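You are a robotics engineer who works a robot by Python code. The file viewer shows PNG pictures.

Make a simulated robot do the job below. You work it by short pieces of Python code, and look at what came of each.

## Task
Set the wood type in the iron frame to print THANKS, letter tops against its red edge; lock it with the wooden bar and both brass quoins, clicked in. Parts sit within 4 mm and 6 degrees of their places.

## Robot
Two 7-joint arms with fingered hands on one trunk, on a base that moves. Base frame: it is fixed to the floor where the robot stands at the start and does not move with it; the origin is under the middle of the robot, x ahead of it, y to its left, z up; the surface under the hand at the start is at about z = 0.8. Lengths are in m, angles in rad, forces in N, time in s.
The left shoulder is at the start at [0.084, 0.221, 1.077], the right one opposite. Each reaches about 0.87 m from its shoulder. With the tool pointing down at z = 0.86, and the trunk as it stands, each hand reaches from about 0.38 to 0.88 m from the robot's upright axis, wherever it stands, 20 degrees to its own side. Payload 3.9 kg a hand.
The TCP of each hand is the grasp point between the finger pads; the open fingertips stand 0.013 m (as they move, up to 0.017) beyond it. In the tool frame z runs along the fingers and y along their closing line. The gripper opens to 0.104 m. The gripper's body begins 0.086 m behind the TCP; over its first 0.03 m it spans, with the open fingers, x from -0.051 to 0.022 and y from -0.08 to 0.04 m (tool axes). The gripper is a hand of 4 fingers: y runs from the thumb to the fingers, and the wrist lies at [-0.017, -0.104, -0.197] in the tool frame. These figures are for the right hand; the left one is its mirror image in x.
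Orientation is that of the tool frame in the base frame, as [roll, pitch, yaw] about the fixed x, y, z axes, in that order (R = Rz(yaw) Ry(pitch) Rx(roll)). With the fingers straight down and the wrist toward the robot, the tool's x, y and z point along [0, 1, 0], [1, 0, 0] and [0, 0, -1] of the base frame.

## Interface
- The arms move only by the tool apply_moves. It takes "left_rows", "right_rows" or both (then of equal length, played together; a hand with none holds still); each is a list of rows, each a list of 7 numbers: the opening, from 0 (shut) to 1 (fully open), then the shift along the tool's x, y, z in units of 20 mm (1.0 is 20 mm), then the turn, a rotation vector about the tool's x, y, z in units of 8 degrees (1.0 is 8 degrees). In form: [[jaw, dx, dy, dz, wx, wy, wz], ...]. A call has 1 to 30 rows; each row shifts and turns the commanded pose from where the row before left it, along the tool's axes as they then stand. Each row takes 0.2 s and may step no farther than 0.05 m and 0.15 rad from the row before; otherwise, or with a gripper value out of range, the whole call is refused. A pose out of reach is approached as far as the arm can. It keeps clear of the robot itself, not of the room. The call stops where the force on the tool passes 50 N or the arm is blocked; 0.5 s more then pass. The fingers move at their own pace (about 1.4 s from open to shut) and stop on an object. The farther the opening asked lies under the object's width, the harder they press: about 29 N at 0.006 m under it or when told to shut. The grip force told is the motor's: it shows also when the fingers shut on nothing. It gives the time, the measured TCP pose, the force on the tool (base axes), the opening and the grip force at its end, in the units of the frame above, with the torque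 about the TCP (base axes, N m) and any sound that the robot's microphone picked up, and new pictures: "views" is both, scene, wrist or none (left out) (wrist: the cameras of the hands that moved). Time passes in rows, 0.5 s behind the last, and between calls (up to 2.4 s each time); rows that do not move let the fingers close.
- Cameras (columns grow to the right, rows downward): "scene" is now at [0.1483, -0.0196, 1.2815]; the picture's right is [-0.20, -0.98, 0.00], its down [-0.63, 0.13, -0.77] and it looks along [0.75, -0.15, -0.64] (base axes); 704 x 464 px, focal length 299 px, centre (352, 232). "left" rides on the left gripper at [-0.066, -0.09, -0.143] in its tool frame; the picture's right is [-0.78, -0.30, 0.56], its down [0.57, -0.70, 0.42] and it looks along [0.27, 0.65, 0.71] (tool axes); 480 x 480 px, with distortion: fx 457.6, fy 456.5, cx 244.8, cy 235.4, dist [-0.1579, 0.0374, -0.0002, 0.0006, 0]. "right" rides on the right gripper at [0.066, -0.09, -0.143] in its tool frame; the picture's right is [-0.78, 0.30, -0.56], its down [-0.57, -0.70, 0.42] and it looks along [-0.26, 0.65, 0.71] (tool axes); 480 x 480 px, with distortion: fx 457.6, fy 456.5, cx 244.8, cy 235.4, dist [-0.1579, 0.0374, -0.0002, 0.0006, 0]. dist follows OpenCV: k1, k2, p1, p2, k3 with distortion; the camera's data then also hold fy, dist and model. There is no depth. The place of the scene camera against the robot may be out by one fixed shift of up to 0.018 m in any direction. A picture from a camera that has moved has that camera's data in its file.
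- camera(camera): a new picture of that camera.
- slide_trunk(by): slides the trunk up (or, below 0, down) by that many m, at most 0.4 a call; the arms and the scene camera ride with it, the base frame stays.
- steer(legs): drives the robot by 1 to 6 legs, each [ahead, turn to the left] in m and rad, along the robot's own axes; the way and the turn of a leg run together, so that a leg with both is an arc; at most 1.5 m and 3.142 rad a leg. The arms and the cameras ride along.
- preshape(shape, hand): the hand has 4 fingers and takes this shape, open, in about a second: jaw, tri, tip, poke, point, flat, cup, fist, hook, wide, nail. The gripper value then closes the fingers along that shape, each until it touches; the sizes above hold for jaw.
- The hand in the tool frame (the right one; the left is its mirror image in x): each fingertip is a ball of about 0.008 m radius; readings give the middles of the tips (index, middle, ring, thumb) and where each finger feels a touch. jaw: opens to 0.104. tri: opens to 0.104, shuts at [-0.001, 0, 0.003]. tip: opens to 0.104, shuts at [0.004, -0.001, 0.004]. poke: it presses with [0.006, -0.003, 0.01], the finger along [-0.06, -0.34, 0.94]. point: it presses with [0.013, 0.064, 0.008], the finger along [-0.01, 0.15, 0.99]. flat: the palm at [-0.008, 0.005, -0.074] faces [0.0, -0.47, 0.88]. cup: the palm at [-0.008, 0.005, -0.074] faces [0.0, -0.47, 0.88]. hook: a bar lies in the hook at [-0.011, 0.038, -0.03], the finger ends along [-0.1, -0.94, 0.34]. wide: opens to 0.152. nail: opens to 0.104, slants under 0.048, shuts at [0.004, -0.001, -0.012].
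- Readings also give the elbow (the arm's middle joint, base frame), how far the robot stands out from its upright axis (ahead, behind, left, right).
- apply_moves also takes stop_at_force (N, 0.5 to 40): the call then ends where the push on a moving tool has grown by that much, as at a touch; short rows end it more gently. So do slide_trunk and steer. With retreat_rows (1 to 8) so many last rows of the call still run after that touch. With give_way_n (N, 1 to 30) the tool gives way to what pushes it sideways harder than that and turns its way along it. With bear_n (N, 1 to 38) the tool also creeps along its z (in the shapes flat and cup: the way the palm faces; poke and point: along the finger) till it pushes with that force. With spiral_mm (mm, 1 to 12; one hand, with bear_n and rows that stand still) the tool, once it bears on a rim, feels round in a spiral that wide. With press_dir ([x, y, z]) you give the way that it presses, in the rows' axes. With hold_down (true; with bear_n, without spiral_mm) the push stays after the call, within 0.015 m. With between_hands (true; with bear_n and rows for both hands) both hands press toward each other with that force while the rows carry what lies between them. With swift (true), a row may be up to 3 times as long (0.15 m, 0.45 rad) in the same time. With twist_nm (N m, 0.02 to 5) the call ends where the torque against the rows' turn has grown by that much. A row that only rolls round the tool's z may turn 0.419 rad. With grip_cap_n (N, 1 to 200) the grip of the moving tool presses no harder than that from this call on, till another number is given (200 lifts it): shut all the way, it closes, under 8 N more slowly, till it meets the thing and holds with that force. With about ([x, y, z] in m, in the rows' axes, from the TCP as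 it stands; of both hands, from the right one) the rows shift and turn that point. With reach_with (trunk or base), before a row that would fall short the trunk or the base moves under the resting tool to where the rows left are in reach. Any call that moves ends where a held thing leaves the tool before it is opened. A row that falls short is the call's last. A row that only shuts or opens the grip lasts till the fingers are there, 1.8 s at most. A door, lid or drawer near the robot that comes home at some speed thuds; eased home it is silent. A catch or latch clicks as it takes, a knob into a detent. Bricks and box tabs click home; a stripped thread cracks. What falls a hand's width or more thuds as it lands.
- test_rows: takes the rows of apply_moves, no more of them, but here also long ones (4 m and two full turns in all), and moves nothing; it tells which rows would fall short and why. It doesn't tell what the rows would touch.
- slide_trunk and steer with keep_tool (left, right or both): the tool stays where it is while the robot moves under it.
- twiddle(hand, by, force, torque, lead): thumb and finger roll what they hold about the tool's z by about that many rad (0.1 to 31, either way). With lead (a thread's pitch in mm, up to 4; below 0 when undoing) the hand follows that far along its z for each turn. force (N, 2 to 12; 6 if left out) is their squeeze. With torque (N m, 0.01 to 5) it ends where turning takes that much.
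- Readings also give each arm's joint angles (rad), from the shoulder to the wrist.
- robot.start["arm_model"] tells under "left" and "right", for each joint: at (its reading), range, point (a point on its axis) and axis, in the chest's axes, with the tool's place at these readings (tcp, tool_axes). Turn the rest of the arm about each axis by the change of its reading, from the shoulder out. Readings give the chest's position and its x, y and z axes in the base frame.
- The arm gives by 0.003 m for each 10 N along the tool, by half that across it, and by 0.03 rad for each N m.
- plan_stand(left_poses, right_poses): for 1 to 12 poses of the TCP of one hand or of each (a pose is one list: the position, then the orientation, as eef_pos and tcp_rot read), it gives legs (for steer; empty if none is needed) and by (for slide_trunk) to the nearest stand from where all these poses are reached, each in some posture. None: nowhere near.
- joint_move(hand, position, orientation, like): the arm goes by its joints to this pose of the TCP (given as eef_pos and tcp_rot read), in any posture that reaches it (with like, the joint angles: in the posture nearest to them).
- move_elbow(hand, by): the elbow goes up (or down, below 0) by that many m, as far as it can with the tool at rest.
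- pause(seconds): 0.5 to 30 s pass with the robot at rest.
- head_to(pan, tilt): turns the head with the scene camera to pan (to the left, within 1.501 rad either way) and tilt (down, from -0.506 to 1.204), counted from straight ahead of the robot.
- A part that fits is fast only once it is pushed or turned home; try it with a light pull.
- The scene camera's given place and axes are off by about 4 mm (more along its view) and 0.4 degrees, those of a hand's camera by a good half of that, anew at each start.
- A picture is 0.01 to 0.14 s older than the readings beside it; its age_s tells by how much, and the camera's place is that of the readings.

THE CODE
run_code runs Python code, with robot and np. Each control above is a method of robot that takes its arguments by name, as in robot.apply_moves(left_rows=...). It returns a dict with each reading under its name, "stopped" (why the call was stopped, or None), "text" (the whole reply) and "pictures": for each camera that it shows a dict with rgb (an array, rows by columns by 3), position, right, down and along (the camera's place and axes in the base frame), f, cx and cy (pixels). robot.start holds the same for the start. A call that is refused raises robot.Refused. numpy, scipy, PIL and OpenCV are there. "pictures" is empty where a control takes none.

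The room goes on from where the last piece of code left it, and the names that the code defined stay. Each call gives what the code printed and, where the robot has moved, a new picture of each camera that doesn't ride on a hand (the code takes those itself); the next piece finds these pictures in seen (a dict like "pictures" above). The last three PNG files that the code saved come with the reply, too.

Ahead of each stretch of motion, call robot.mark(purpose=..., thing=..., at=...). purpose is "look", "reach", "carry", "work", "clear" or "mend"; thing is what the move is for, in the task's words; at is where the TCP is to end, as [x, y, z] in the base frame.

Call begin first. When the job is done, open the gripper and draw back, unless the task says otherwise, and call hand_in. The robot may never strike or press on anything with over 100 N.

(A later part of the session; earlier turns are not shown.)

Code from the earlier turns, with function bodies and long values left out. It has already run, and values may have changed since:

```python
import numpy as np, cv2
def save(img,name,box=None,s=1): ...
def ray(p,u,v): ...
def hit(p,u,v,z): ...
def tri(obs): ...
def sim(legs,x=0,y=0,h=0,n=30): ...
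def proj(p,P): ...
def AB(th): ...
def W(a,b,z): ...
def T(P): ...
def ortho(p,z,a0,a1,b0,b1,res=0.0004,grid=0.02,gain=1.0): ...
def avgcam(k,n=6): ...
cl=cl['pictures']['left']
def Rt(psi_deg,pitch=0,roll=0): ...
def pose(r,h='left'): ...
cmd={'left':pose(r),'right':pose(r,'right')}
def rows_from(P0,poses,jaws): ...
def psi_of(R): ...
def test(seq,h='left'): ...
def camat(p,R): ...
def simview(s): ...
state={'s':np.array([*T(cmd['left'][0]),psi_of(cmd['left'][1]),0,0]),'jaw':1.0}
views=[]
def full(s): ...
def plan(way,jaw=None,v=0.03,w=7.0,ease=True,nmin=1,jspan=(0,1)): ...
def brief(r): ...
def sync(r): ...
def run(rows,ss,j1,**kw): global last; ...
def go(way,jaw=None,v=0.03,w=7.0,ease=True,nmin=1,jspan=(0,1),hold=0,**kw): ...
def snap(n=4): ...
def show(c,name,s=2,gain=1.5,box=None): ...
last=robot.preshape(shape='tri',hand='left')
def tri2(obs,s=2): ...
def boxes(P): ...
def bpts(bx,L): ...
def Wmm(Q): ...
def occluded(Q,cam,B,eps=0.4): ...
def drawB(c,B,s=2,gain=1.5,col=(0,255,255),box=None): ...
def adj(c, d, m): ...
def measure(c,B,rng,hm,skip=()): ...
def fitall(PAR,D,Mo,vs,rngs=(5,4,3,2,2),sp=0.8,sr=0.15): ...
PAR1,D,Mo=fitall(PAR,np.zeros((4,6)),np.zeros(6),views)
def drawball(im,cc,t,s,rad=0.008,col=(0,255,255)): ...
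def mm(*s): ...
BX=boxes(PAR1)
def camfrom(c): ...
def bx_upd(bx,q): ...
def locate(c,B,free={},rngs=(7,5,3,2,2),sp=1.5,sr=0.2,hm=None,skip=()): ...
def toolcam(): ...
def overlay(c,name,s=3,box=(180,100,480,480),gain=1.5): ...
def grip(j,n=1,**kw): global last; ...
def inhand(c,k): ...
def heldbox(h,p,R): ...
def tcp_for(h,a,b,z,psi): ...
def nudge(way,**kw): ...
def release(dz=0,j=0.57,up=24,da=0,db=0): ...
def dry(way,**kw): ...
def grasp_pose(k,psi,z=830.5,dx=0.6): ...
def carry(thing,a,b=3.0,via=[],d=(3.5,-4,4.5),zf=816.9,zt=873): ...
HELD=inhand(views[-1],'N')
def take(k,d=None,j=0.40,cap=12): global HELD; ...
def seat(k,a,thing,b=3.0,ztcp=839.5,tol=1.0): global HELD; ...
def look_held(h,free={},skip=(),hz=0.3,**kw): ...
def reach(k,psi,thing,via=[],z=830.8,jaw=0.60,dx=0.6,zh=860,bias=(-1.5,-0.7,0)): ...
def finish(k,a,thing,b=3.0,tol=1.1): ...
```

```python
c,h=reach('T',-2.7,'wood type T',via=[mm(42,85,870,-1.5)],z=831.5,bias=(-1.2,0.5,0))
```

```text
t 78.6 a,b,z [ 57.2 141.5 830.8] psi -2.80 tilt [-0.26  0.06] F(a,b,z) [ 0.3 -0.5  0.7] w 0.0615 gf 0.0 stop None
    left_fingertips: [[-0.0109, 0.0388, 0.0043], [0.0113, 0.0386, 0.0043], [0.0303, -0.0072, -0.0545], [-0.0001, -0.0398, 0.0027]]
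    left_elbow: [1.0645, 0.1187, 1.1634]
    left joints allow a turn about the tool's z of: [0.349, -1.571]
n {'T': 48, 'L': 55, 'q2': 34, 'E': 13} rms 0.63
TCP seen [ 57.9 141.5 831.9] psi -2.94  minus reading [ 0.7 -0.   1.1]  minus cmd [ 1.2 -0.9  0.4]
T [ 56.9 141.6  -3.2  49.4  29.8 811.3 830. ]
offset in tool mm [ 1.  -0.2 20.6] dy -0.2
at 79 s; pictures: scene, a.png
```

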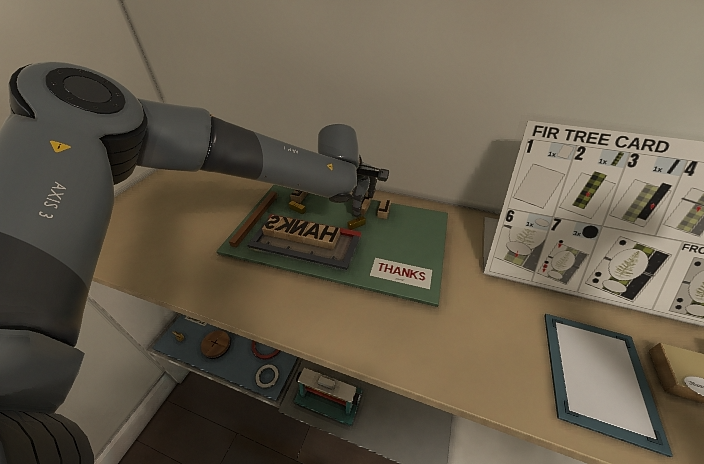

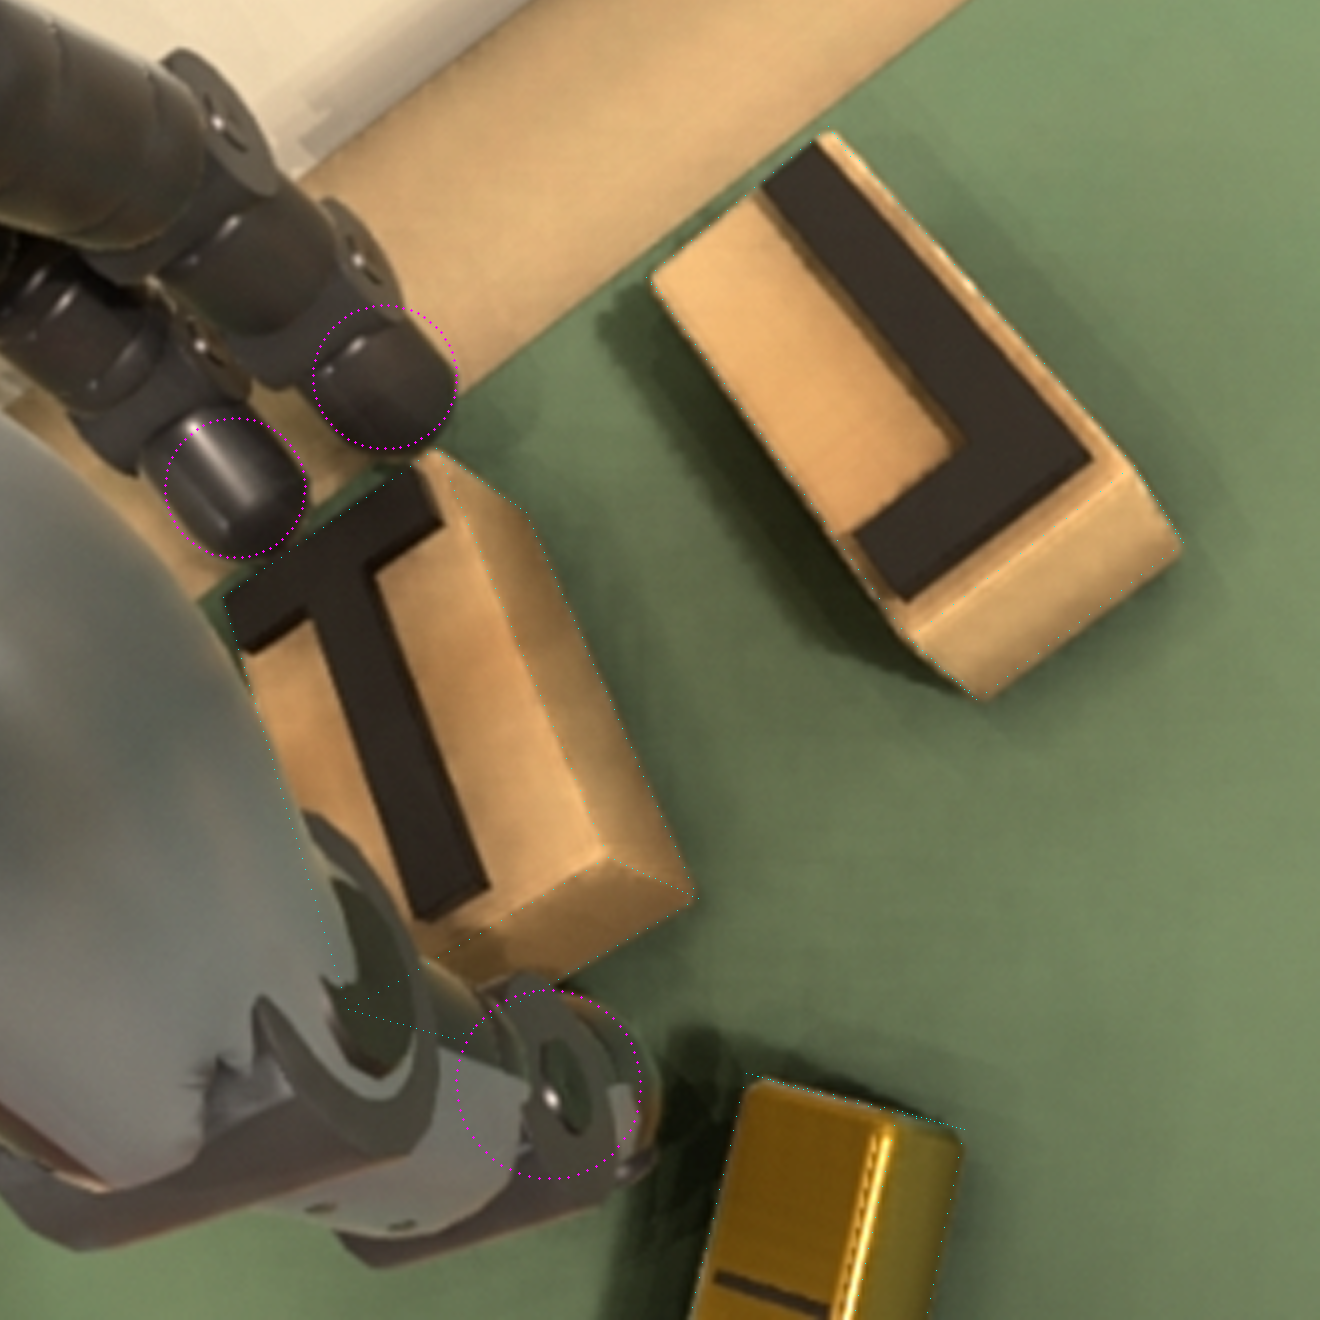

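```python
take('T')
if last['left_grip_width']>0.040 and last['left_grip_force']>5 and sum(t is not None for t in last['left_touch'])==3:
    c=carry('wood type T',52.8,d=(2.5,-4,12.5))
```

```text
t 80.1 a,b,z [ 56.9 141.4 830.9] psi -2.74 tilt [-0.26  0.06] F(a,b,z) [-0.5 -0.3 -0.4] w 0.0438 gf 12.1 stop None
    left_mean force: [-0.04, 0.01, -0.16]
    left_fingertips: [[-0.0089, 0.0306, 0.004], [0.0112, 0.0298, 0.0046], [0.0304, -0.0074, -0.0607], [-0.0006, -0.0318, 0.0036]]
    left_touch: [[-0.0092, 0.0245, 0.0035], [0.0102, 0.0238, 0.005], -, [-0.0001, -0.0257, 0.0034]]
    left_elbow: [1.0645, 0.1187, 1.1634]
    left joints allow a turn about the tool's z of: [0.349, -1.571]
n {'T': 48, 'L': 58, 'q2': 33, 'E': 12} rms 0.63
TCP seen [ 57.5 141.3 831.9] psi -2.91  minus reading [ 0.6 -0.   1. ]  minus cmd [ 0.8 -1.   0.4]
T [ 56.7 140.2  -2.8  49.4  29.8 811.2 830. ]
offset in tool mm [ 0.8 -1.4 20.7] dy 0.1
t 82.2 a,b,z [ 55.6  -1.5 849.9] psi -0.50 tilt [-0.38 -0.17] F(a,b,z) [ 0.5 -0.9 -0.8] w 0.0438 gf 11.4 stop None
    left_fingertips: [[-0.0087, 0.0297, 0.0051], [0.0109, 0.0294, 0.0043], [0.0305, -0.0055, -0.064], [-0.0006, -0.0318, 0.0036]]
    left_touch: [[-0.0093, 0.0236, 0.004], [0.0109, 0.0241, 0.0044], -, [-0.0001, -0.026, 0.0029]]
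    left_elbow: [1.0784, 0.2233, 1.192]
    left joints allow a turn about the tool's z of: [0.524, -2.443]
n {'K': 7, 'S': 2, 'L': 39, 'rw': 25, 'N': 14, 'T': 36, 'A': 17, 'red': 27, 'q2': 19, 'near': 6} rms 0.56
TCP seen [ 56.8  -1.5 849.9] psi -0.34  minus reading [ 1.3  0.  -0. ]  minus cmd [ 0.8 -1.9 -0.2]
T [ 56.2  -3.2   0.   49.4  29.8 828.4 847.2]
HELD at [ 56.5  -3.6   0.   49.4  29.8 829.2 847.9] rigid [56.2 -2.7 -0.3]
[ 0.4 -2.2 20.7] 0.3
at 82 s; pictures: scene, b.png, a.png
```

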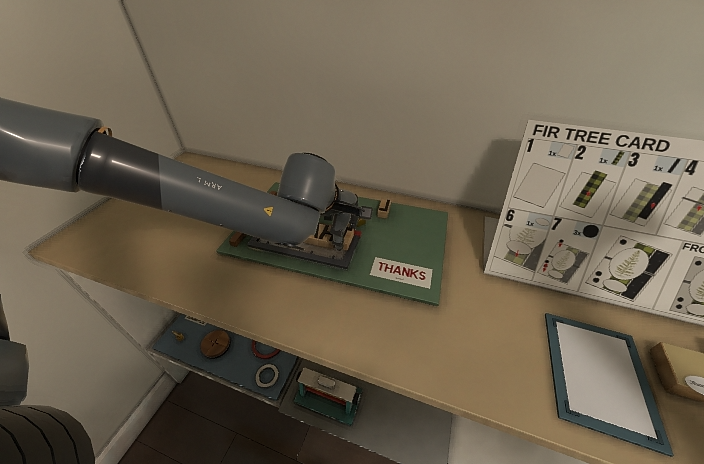

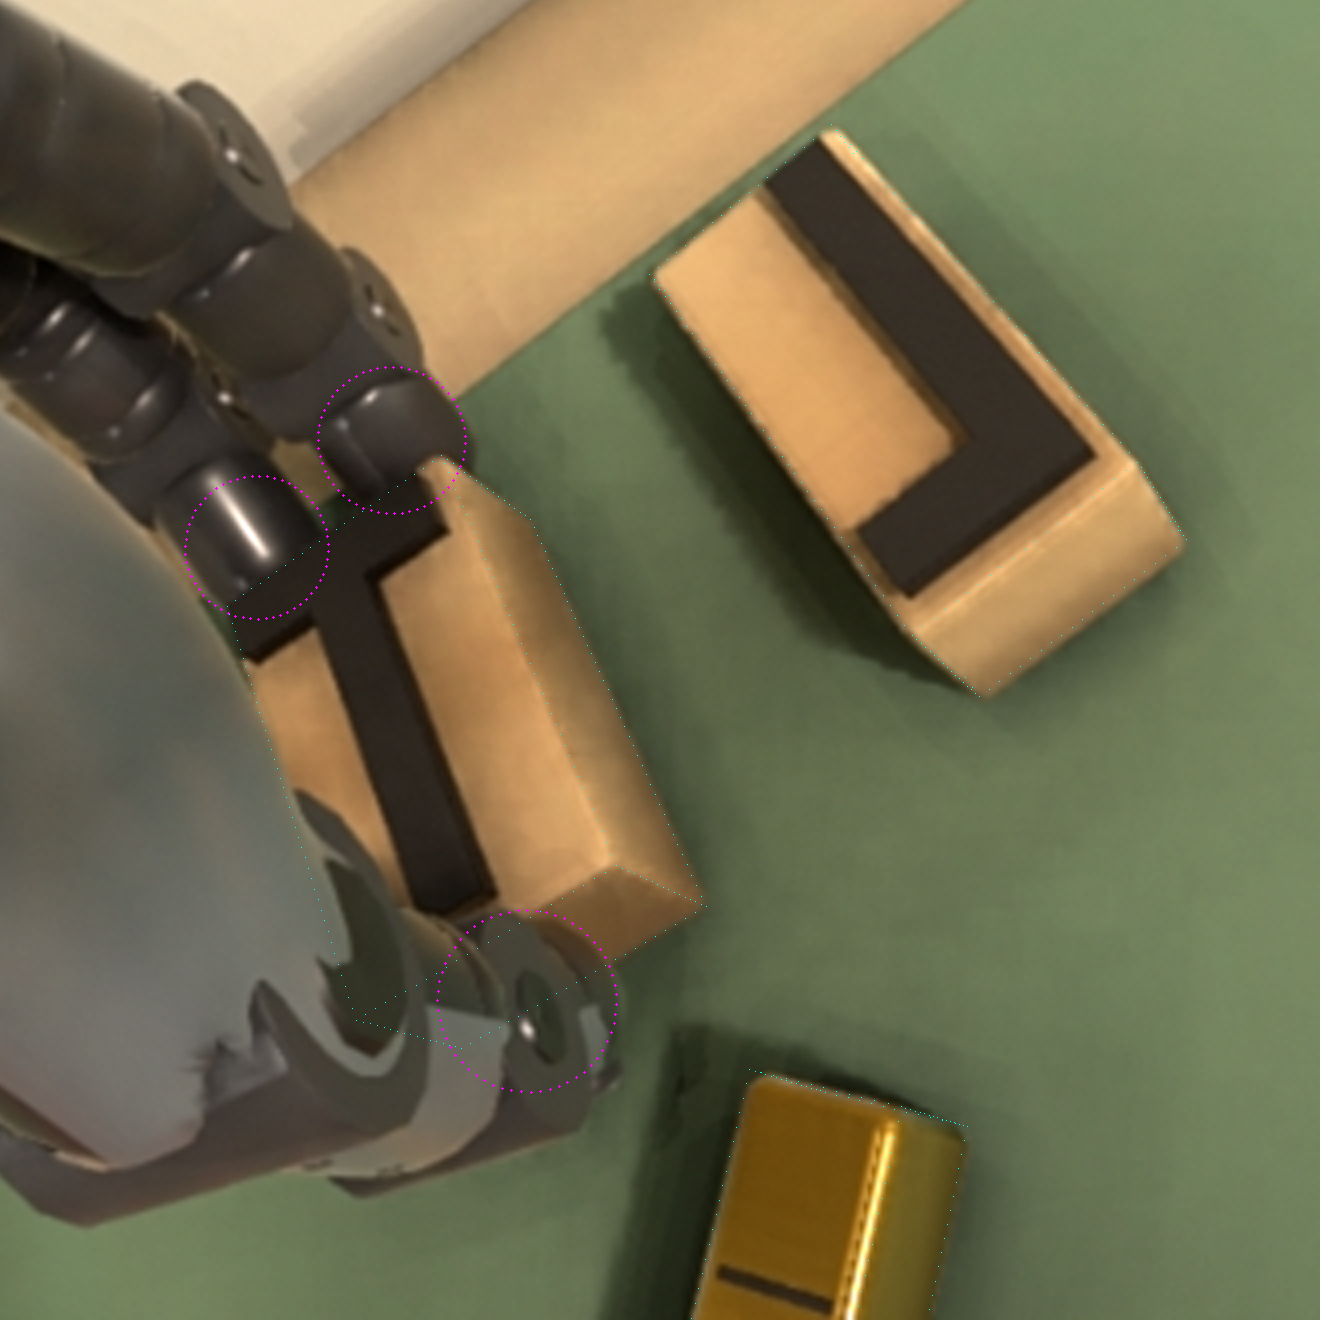

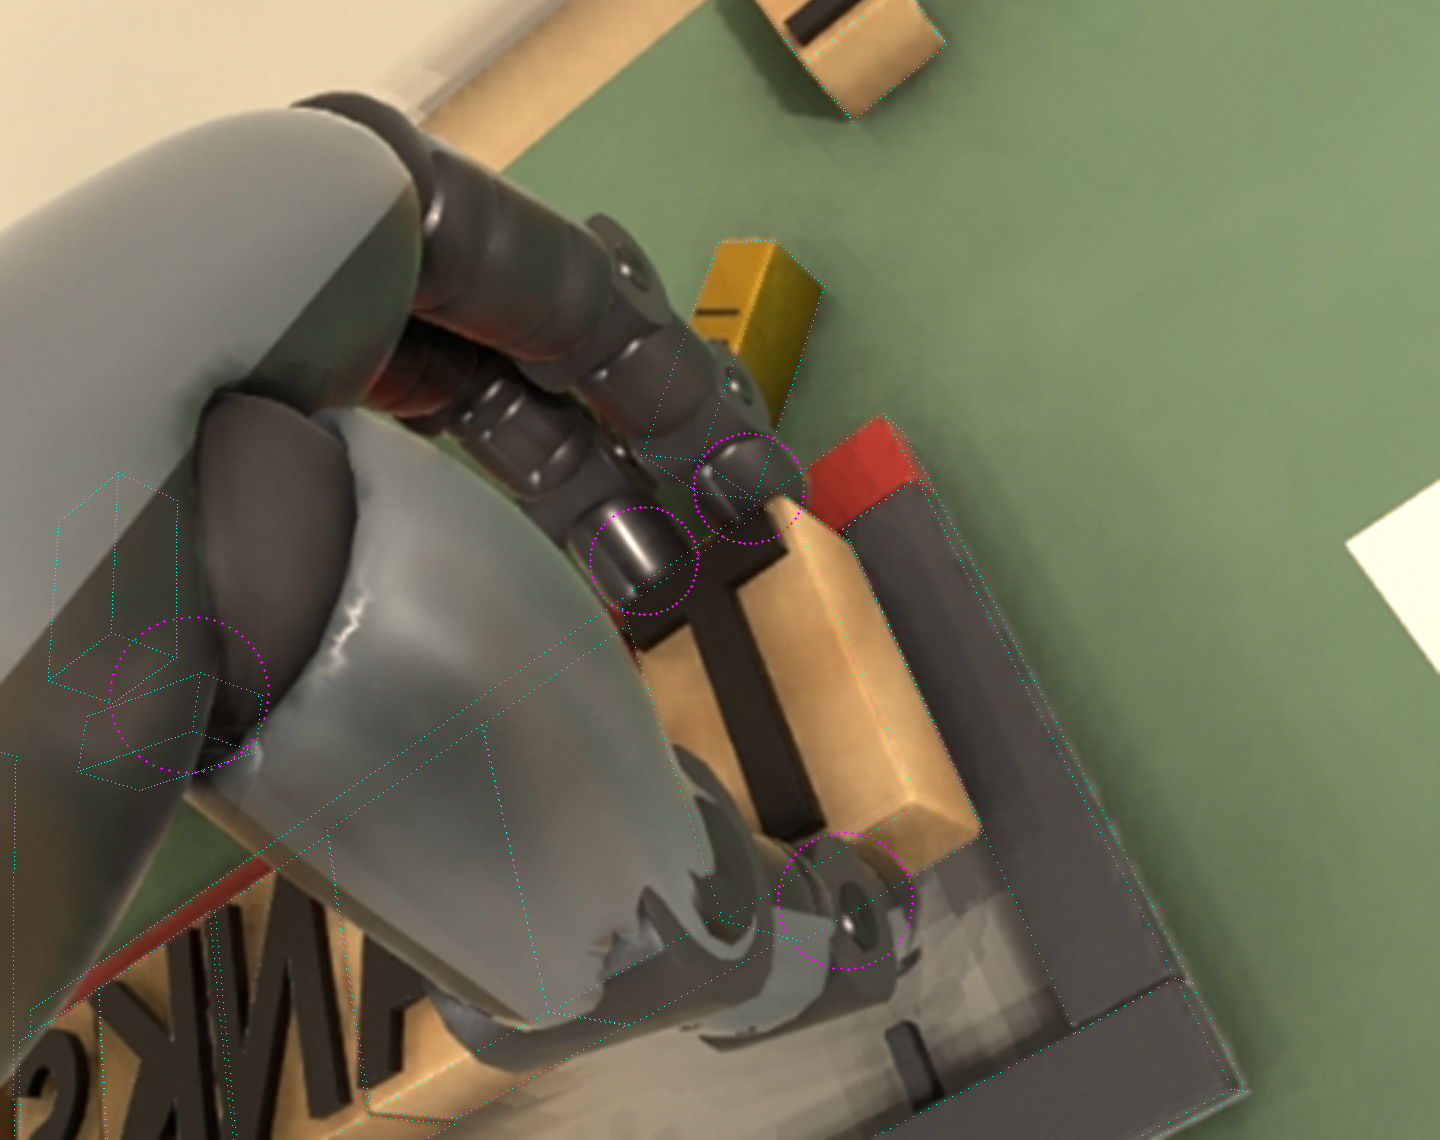

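```python
HELD['off'][1]=-0.0018
nudge([(-4.2,1.5,-2.0,0.1),(-4.2,2.8,-8.5,0.1),(-4.0,6.0,-10.6,0.1)],v=0.003,ease=False,hold=2,stop_at_force=6)
if not last['stopped']: print(finish('T',53.2,'wood type T',tol=1.6))
```

```text
t 83.9 a,b,z [ 52.6   5.9 838.6] psi -0.10 tilt [-0.32 -0.23] F(a,b,z) [ 0.5 -4.9  0.9] w 0.0438 gf 11.0 stop None
    left_mean force: [-3.42, 3.08, 0.6]
    left_fingertips: [[-0.0084, 0.028, 0.004], [0.0113, 0.0278, 0.0048], [0.0305, -0.0055, -0.064], [0.0016, -0.0341, 0.0037]]
    left_touch: [[-0.009, 0.0218, 0.0035], [0.0111, 0.0225, 0.0033], -, [0.0006, -0.0279, 0.0029]]
    left_elbow: [1.0797, 0.2223, 1.1865]
    left joints allow a turn about the tool's z of: [0.524, -2.443]
n {'K': 5, 'L': 46, 'rw': 24, 'N': 10, 'T': 38, 'A': 12, 'red': 27, 'q2': 22, 'near': 12} rms 0.63
TCP seen [ 52.6   5.8 839.5] psi -0.26  minus reading [-0.1 -0.1  0.9]  minus cmd [ 0.5 -0.6  0. ]
T [ 51.9   2.1  -0.3  49.4  29.8 821.4 840.1]
HELD at [ 50.8   3.6  -0.3  49.4  29.8 818.8 837.6] rigid [52.   4.1 -0.2]
False
at 84 s; pictures: scene, b.png
```

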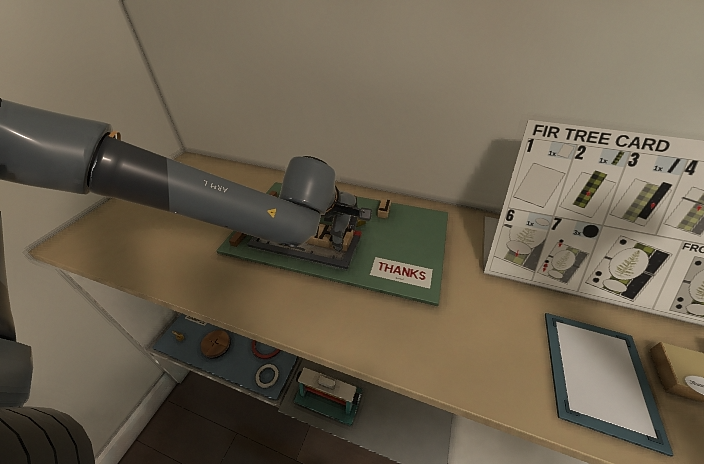

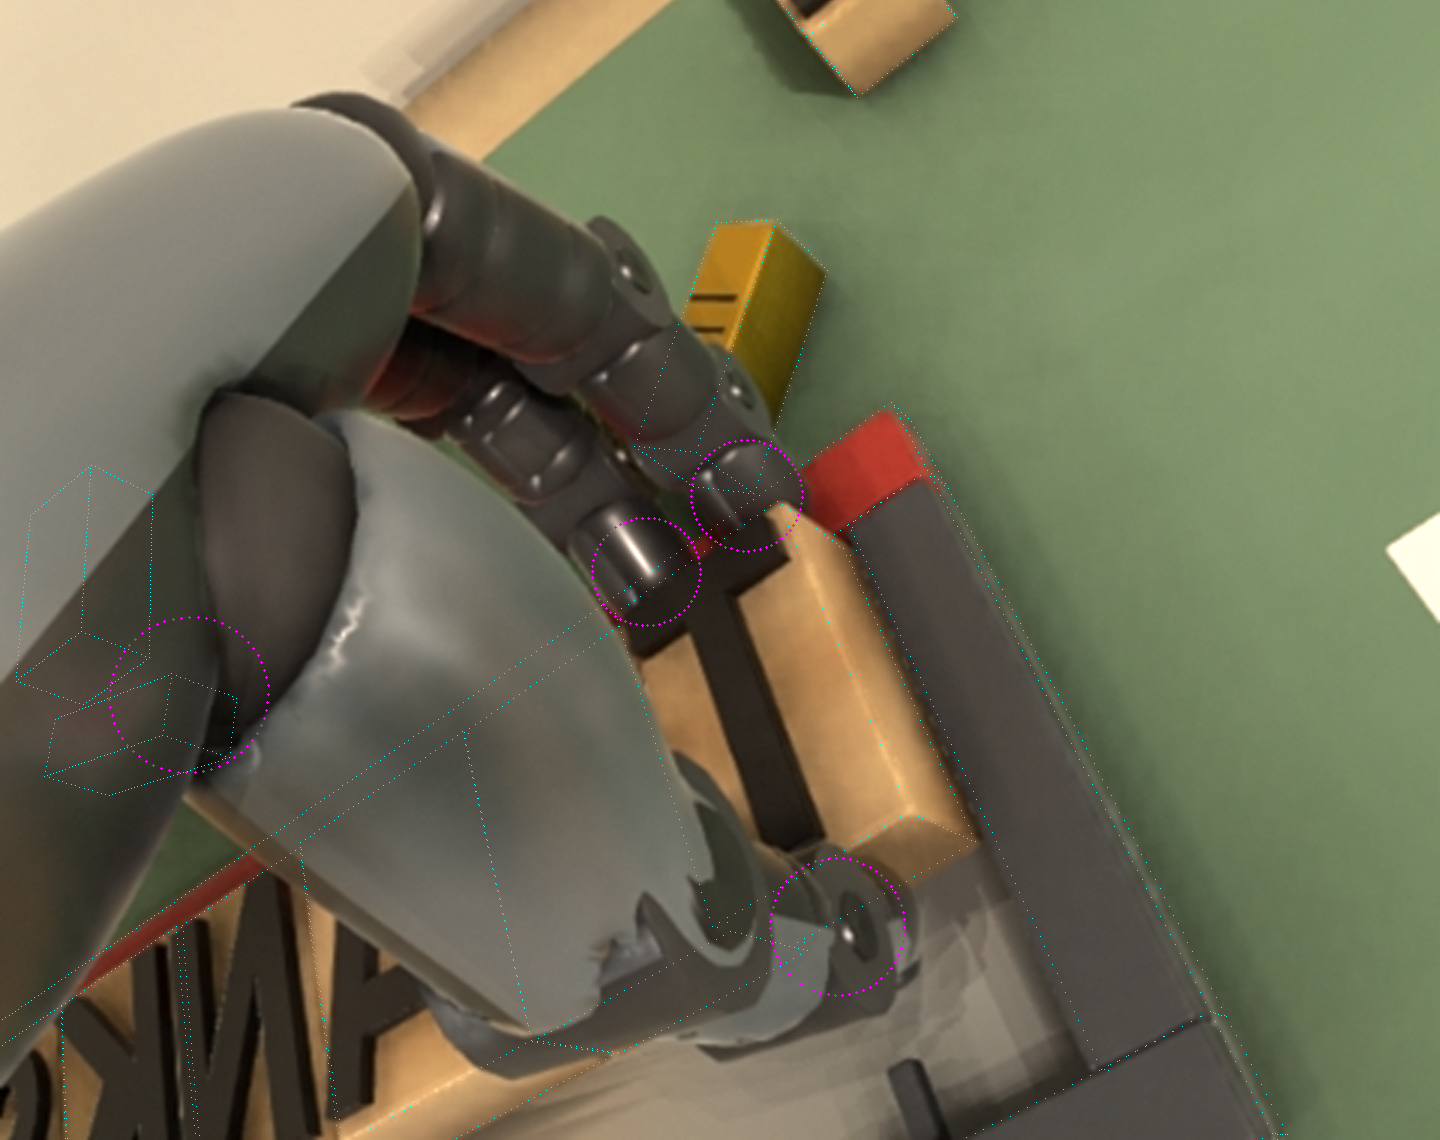

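```python
s=state['s'].copy();robot.mark(purpose="clear",thing='wood type T',at=W(s[0],s[1]-0.001,s[2]+0.027).tolist())
ss=[s+np.r_[np.array(d)/1000,0,0,0] for d in [(0.3,-1,0),(0.3,-1,0),(0.3,-1,9),(0.3,-1,27)]]
run(rows_from(cmd['left'],[(W(*x[:3]),Rt(*x[3:])) for x in ss],[0.40,0.57,0.57,0.57]),ss,0.57)
BX['T']=(52.3,3,0,49.4,29.8,816.9,835.7)
c=snap(3);locate(c,BX,free={'T':(1,1,1,0.1)},rngs=(4,3,2,2));overlay(c,'a.png',3,(0,100,480,480));BX['T']=c['BB']['T']
save(np.clip(avgcam('scene',4)['rgb']*1.5,0,255).astype(np.uint8),'b.png',(200,160,460,310),5)
```

```text
t 86.0 a,b,z [ 54.7   5.  866.8] psi 0.01 tilt [-0.55 -0.23] F(a,b,z) [ 0.5  0.6 -0.3] w 0.0598 gf 0.1 stop None
    left_fingertips: [[-0.0098, 0.0375, 0.0041], [0.0115, 0.0372, 0.0038], [0.0303, -0.0073, -0.0544], [0.0001, -0.039, 0.0026]]
    left_elbow: [1.0746, 0.2255, 1.2025]
    left joints allow a turn about the tool's z of: [0.524, -2.443]
n {'K': 5, 'H': 5, 'S': 5, 'L': 37, 'rw': 16, 'N': 2, 'T': 47, 'bar': 14, 'red': 57, 'q2': 44, 'near': 8} rms 0.57
TCP seen [ 55.9   5.5 866.9] psi 0.22  minus reading [1.2 0.4 0.1]  minus cmd [3.5 0.1 0.4]
T [ 52.4   2.9   0.1  49.4  29.8 816.9 835.7]
at 86 s; pictures: scene, a.png, b.png
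```

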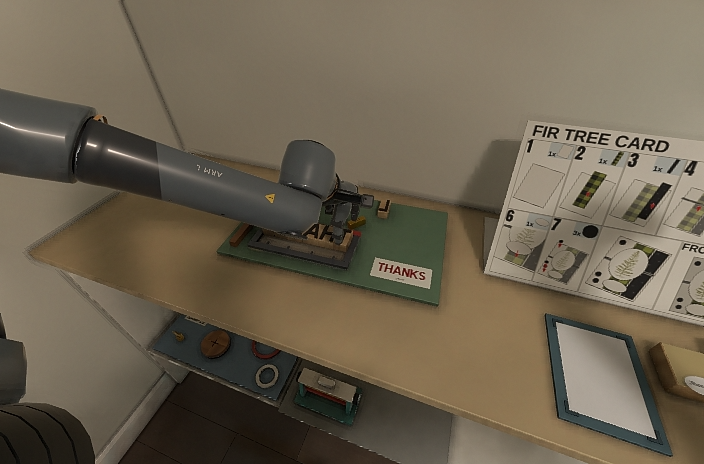

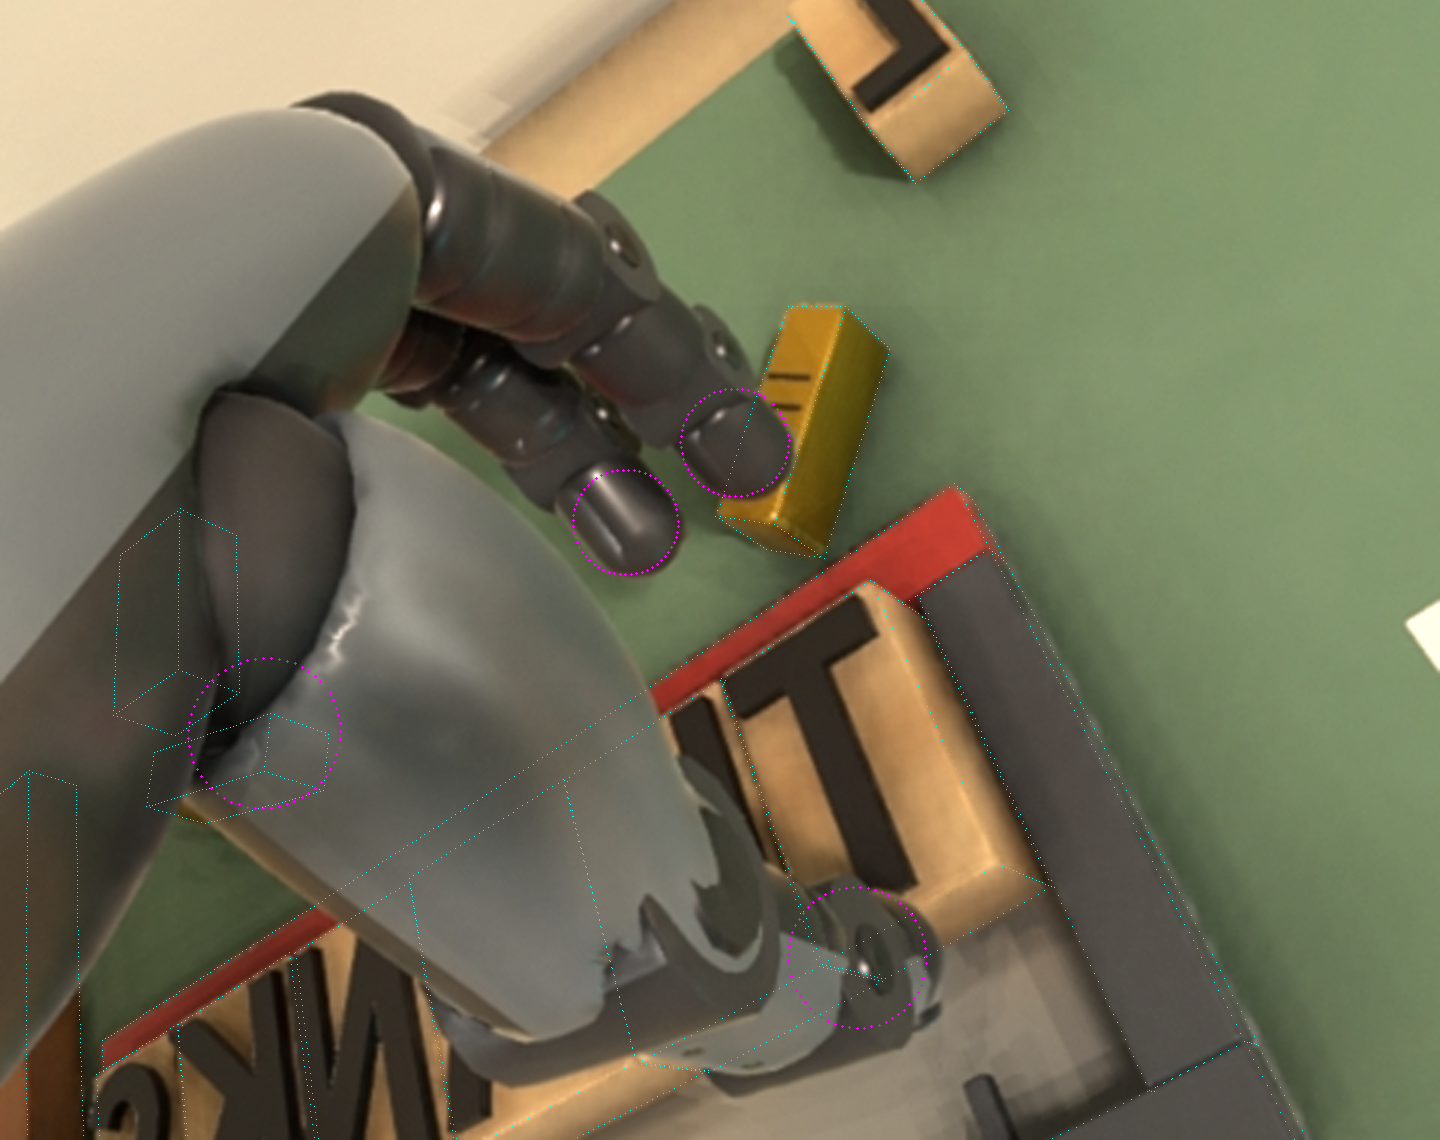

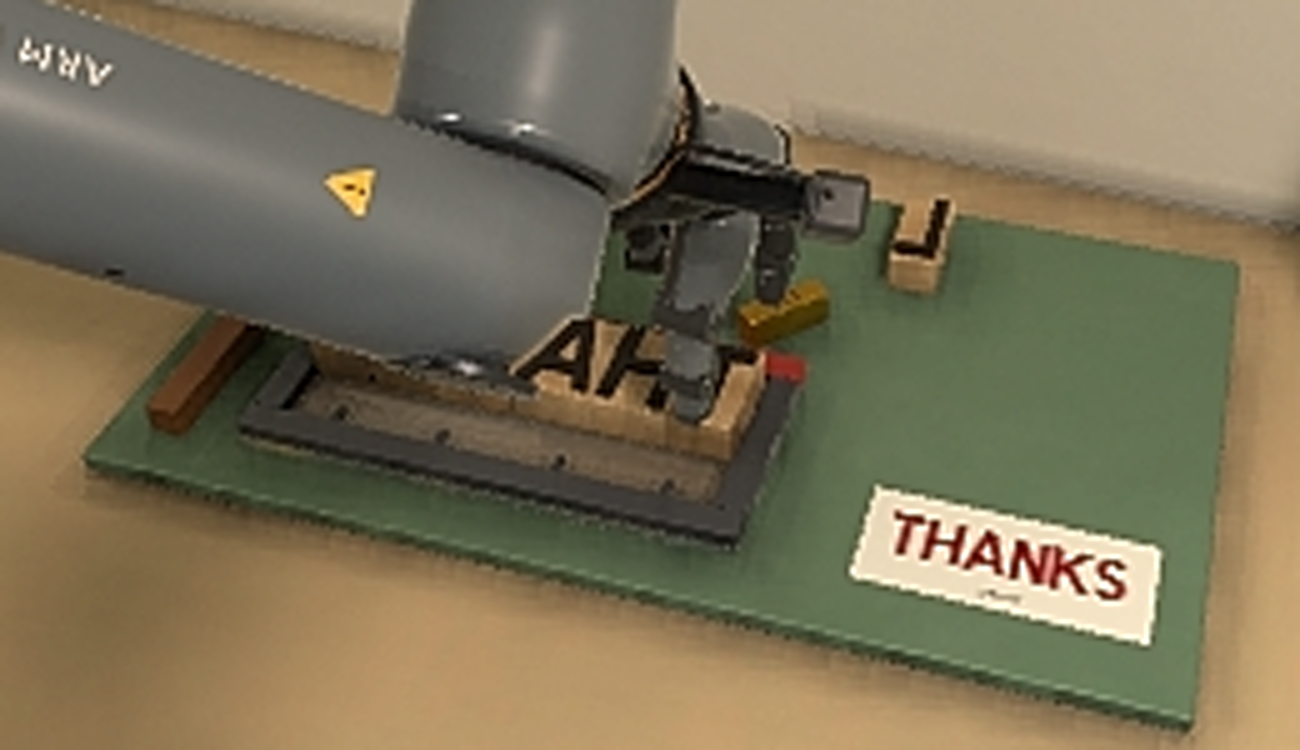

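```python
for i,c in enumerate(views): print(i,(T(c['tcp'][0])*1000).round(0),round(psi_of(c['tcp'][1])),end=' | ')
def V(i): return views[i]['cc'] if 'cc' in views[i] else adj(views[i],D[i],Mo)
ims=[ortho(V(14),0.8205,-0.14,-0.04,-0.075,-0.025,res=0.00008,grid=0.005,gain=1.3),ortho(V(9),0.8205,-0.14,-0.04,-0.075,-0.025,res=0.00008,grid=0.005,gain=1.6)]
save(np.vstack(ims),'a.png')
ims=[ortho(V(1),0.8205,-0.02,0.08,-0.075,-0.025,res=0.00008,grid=0.005,gain=1.6),ortho(V(len(views)-6),0.8205,-0.02,0.08,-0.075,-0.025,res=0.00008,grid=0.005,gain=1.6)]
save(np.vstack(ims),'b.png')
ims=[ortho(cl,0.8262,-0.21,-0.15,0.09,0.15,res=0.0001,grid=0.005,gain=1.8),ortho(V(14),0.8262,-0.21,-0.15,-0.10,-0.04,res=0.0001,grid=0.005,gain=1.3)]
save(np.hstack([ims[0][:598,:598],ims[1][:598,:598]]),'c.png')
```

```text
0 [-139.  -51.  942.] 0 | 1 [-61. -44. 925.] 0 | 2 [ 41. -12. 916.] 0 | 3 [126.  54. 900.] 0 | 4 [166. 135. 857.] -2 | 5 [168. 137. 828.] -2 | 6 [-108.   -1.  840.] 0 | 7 [-115.    4.  839.] 0 | 8 [-115.    5.  838.] 0 | 9 [-117.    5.  860.] 0 | 10 [-21. 134. 831.] -30 | 11 [-21. 133. 831.] -30 | 12 [-76.  -2. 842.] 178 | 13 [-85.   5. 838.] 179 | 14 [-86.   4. 864.] 179 | 15 [222.  80. 858.] 50 | 16 [223.  80. 831.] 50 | 17 [223.  80. 832.] 50 | 18 [-46.   4. 838.] 1 | 19 [-48.   3. 838.] 2 | 20 [-50.   3. 865.] 2 | 21 [134.  72. 830.] -78 | 22 [130.  72. 832.] -79 | 23 [-14.  -0. 841.] 0 | 24 [-16.   4. 842.] 0 | 25 [-15.   5. 838.] 0 | 26 [-18.   5. 864.] 0 | 27 [229. 140. 830.] -2 | 28 [228. 143. 831.] -2 | 29 [ 25.  -0. 840.] 0 | 30 [ 21.   3. 839.] 0 | 31 [ 17.   3. 867.] 0 | 32 [ 57. 142. 831.] -3 | 33 [ 57. 141. 831.] -3 | 34 [ 56.  -1. 850.] -1 | 35 [ 53.   6. 839.] 0 | 36 [ 55.   5. 867.] 0 |
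at 86 s; pictures: a.png, b.png, c.png
```

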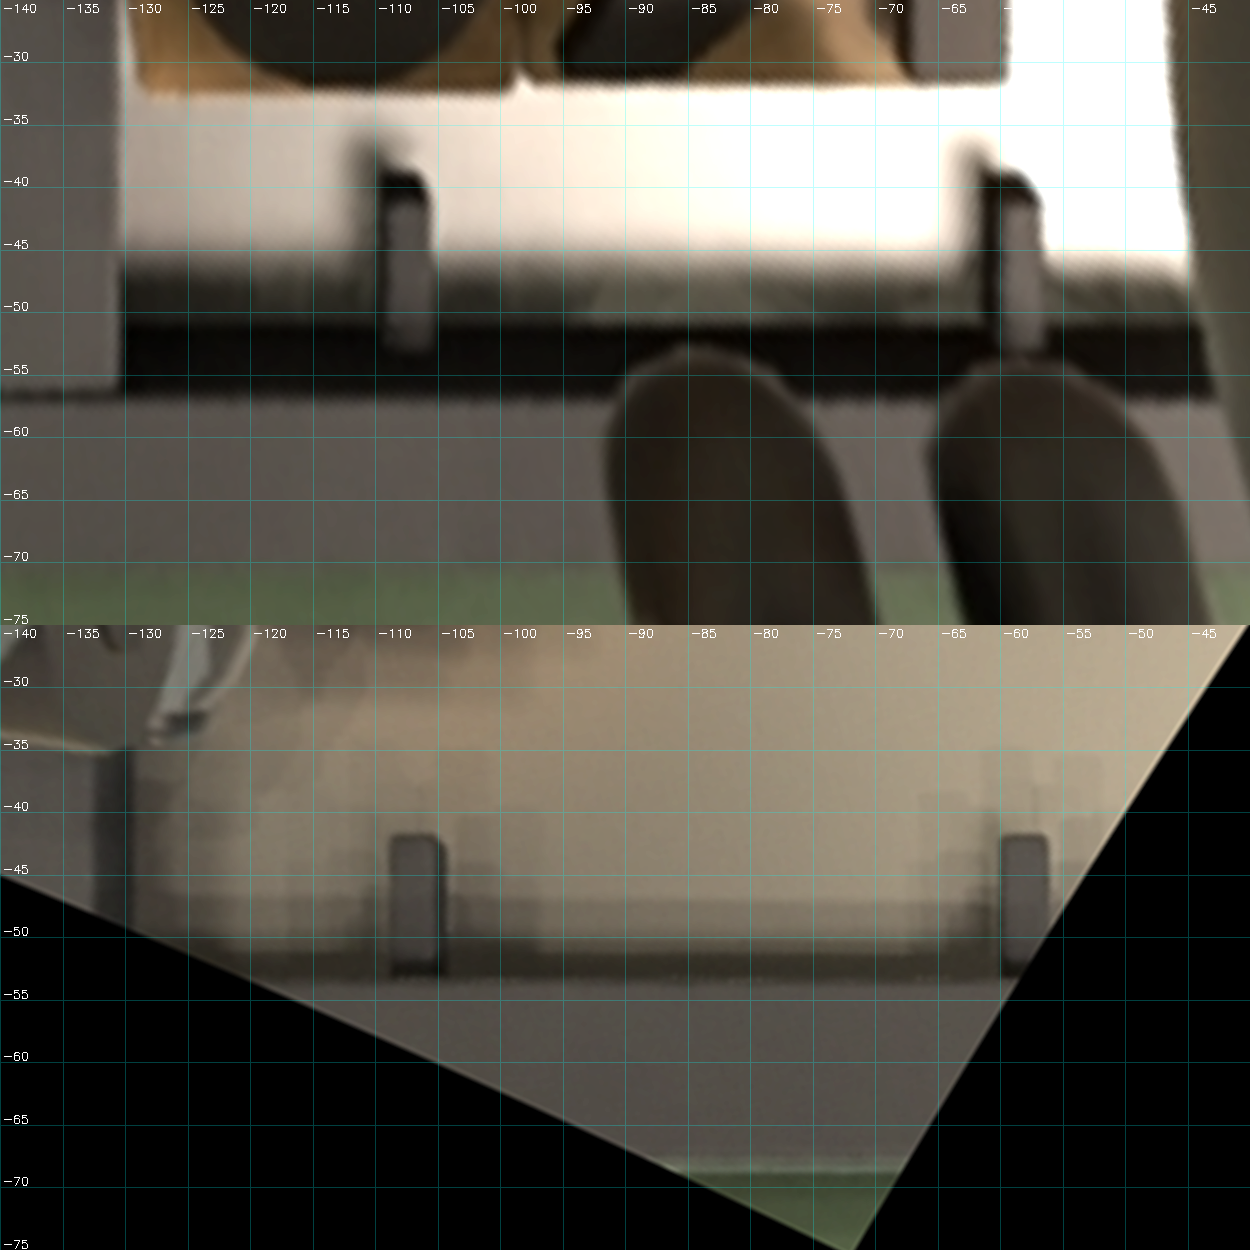

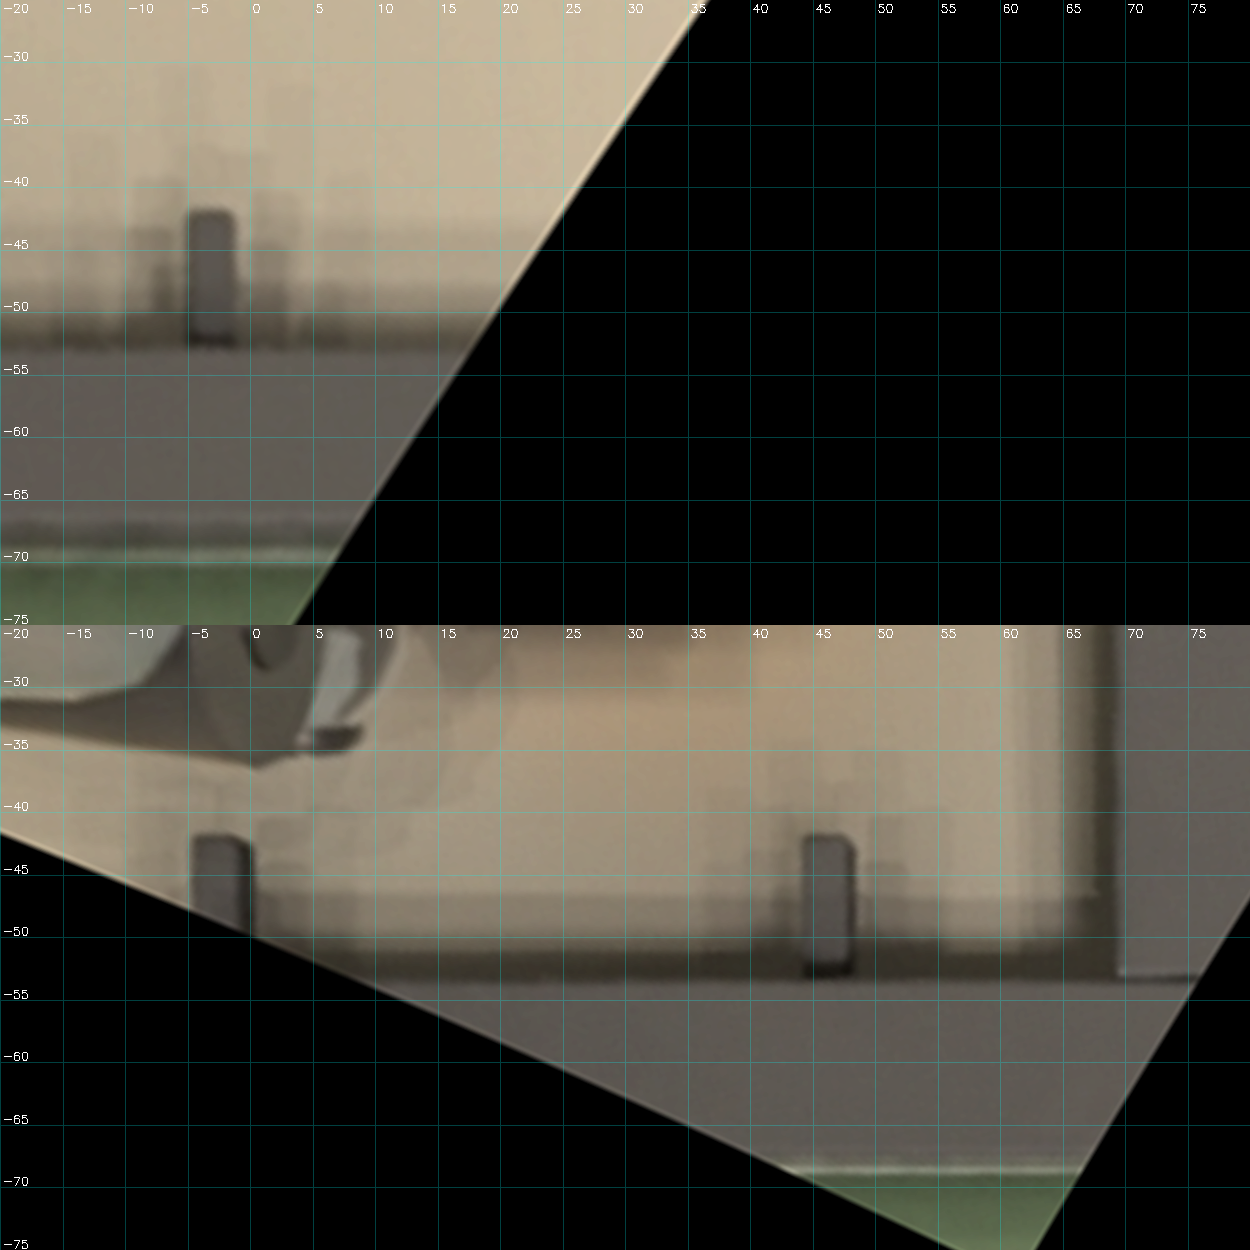

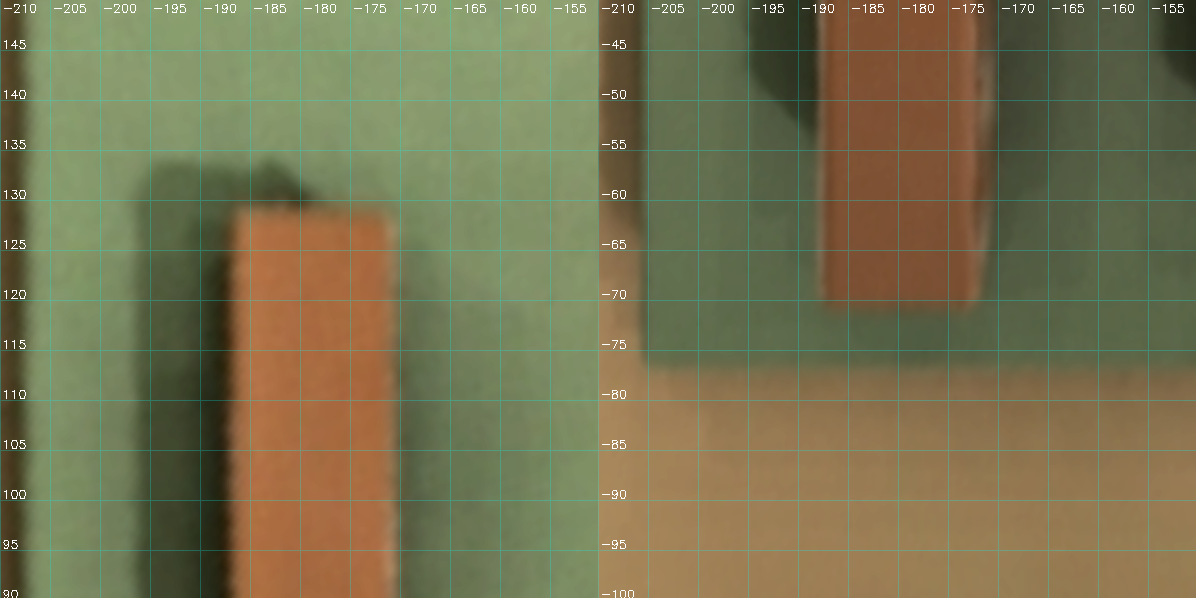

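```python
def boxM(bx):
    y=np.radians(bx[2]);M=np.array([[np.cos(y),-np.sin(y),0],[np.sin(y),np.cos(y),0],[0,0,1]])
    if len(bx)>7:
        t=np.radians(bx[7]);M=M@np.array([[1,0,0],[0,np.cos(t),-np.sin(t)],[0,np.sin(t),np.cos(t)]])
    return M
def bpts(bx,L):
    return np.array([bx[0],bx[1],(bx[5]+bx[6])/2])+(L*np.array([bx[4],bx[3],bx[6]-bx[5]])/2)@boxM(bx).T
def occluded(Q,cam,B,eps=0.4):
    occ=np.zeros(len(Q),bool)
    for k,bx in B.items():
        M=boxM(bx);c=np.array([bx[0],bx[1],(bx[5]+bx[6])/2]);h=np.array([bx[4],bx[3],bx[6]-bx[5]])/2-eps
        o=(Q-c)@M;d=(cam-Q)@M;d[np.abs(d)<1e-9]=1e-9
        t1=(-h-o)/d;t2=(h-o)/d;occ|=(np.maximum(t1,t2).min(1)>np.maximum(np.minimum(t1,t2).max(1),0))
    return occ
def bx_upd(bx,q): return (bx[0]+q[0],bx[1]+q[1],bx[2]+q[2],bx[3],bx[4],bx[5]+q[3],bx[6]+q[3],*bx[7:])
for i,a in enumerate((-107.1,-58.3,-3.0,46.0)): BX['lug%d'%i]=(a,-46.9,0,10.8,3.7,816.9,820.3)
BX['bar']=(-180.0,28.1,-0.1,198.0,15.9,811.3,826.2)
BX['N']=(-51.0,2.6,0,49.4,31.8,816.9,835.7)
robot.mark(purpose="reach",thing="wooden bar",at=W(-0.179,-0.0336,0.8273).tolist())
go([mm(-60,-15,874,-45),mm(-168,-32,866,-86),mm(-180,-33.6,850,-90)],jaw=0.27,v=0.034,w=7.5,jspan=(0,0.8),hold=1)
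c=snap(3);locate(c,BX);overlay(c,'a.png',3,(0,0,480,480))
```

```text
t 89.3 a,b,z [-177.9  -34.7  849. ] psi -90.12 tilt [-0.09  0.29] F(a,b,z) [ 0.4 -0.5 -1.4] w 0.0268 gf 0.1 stop None
    left_fingertips: [[-0.0089, 0.0215, 0.0041], [0.0108, 0.0216, 0.0039], [0.0305, -0.0069, -0.0533], [0.0, -0.0217, 0.0031]]
    left_elbow: [1.0825, 0.2674, 1.153]
    left joints allow a turn about the tool's z of: [1.745, -1.047]
n {'H': 37, 'lw': 5, 'lug2': 24, 'lug1': 20, 'rw': 23, 'lug0': 6, 'T': 40, 'E': 25, 'bar': 110, 'lug3': 22, 'A': 22, 'red': 1, 'near': 147} rms 0.70
TCP seen [-177.5  -34.5  849. ] psi -90.28  minus reading [0.4 0.2 0. ]  minus cmd [ 2.5 -0.9 -1. ]
at 89 s; pictures: scene, a.png
```

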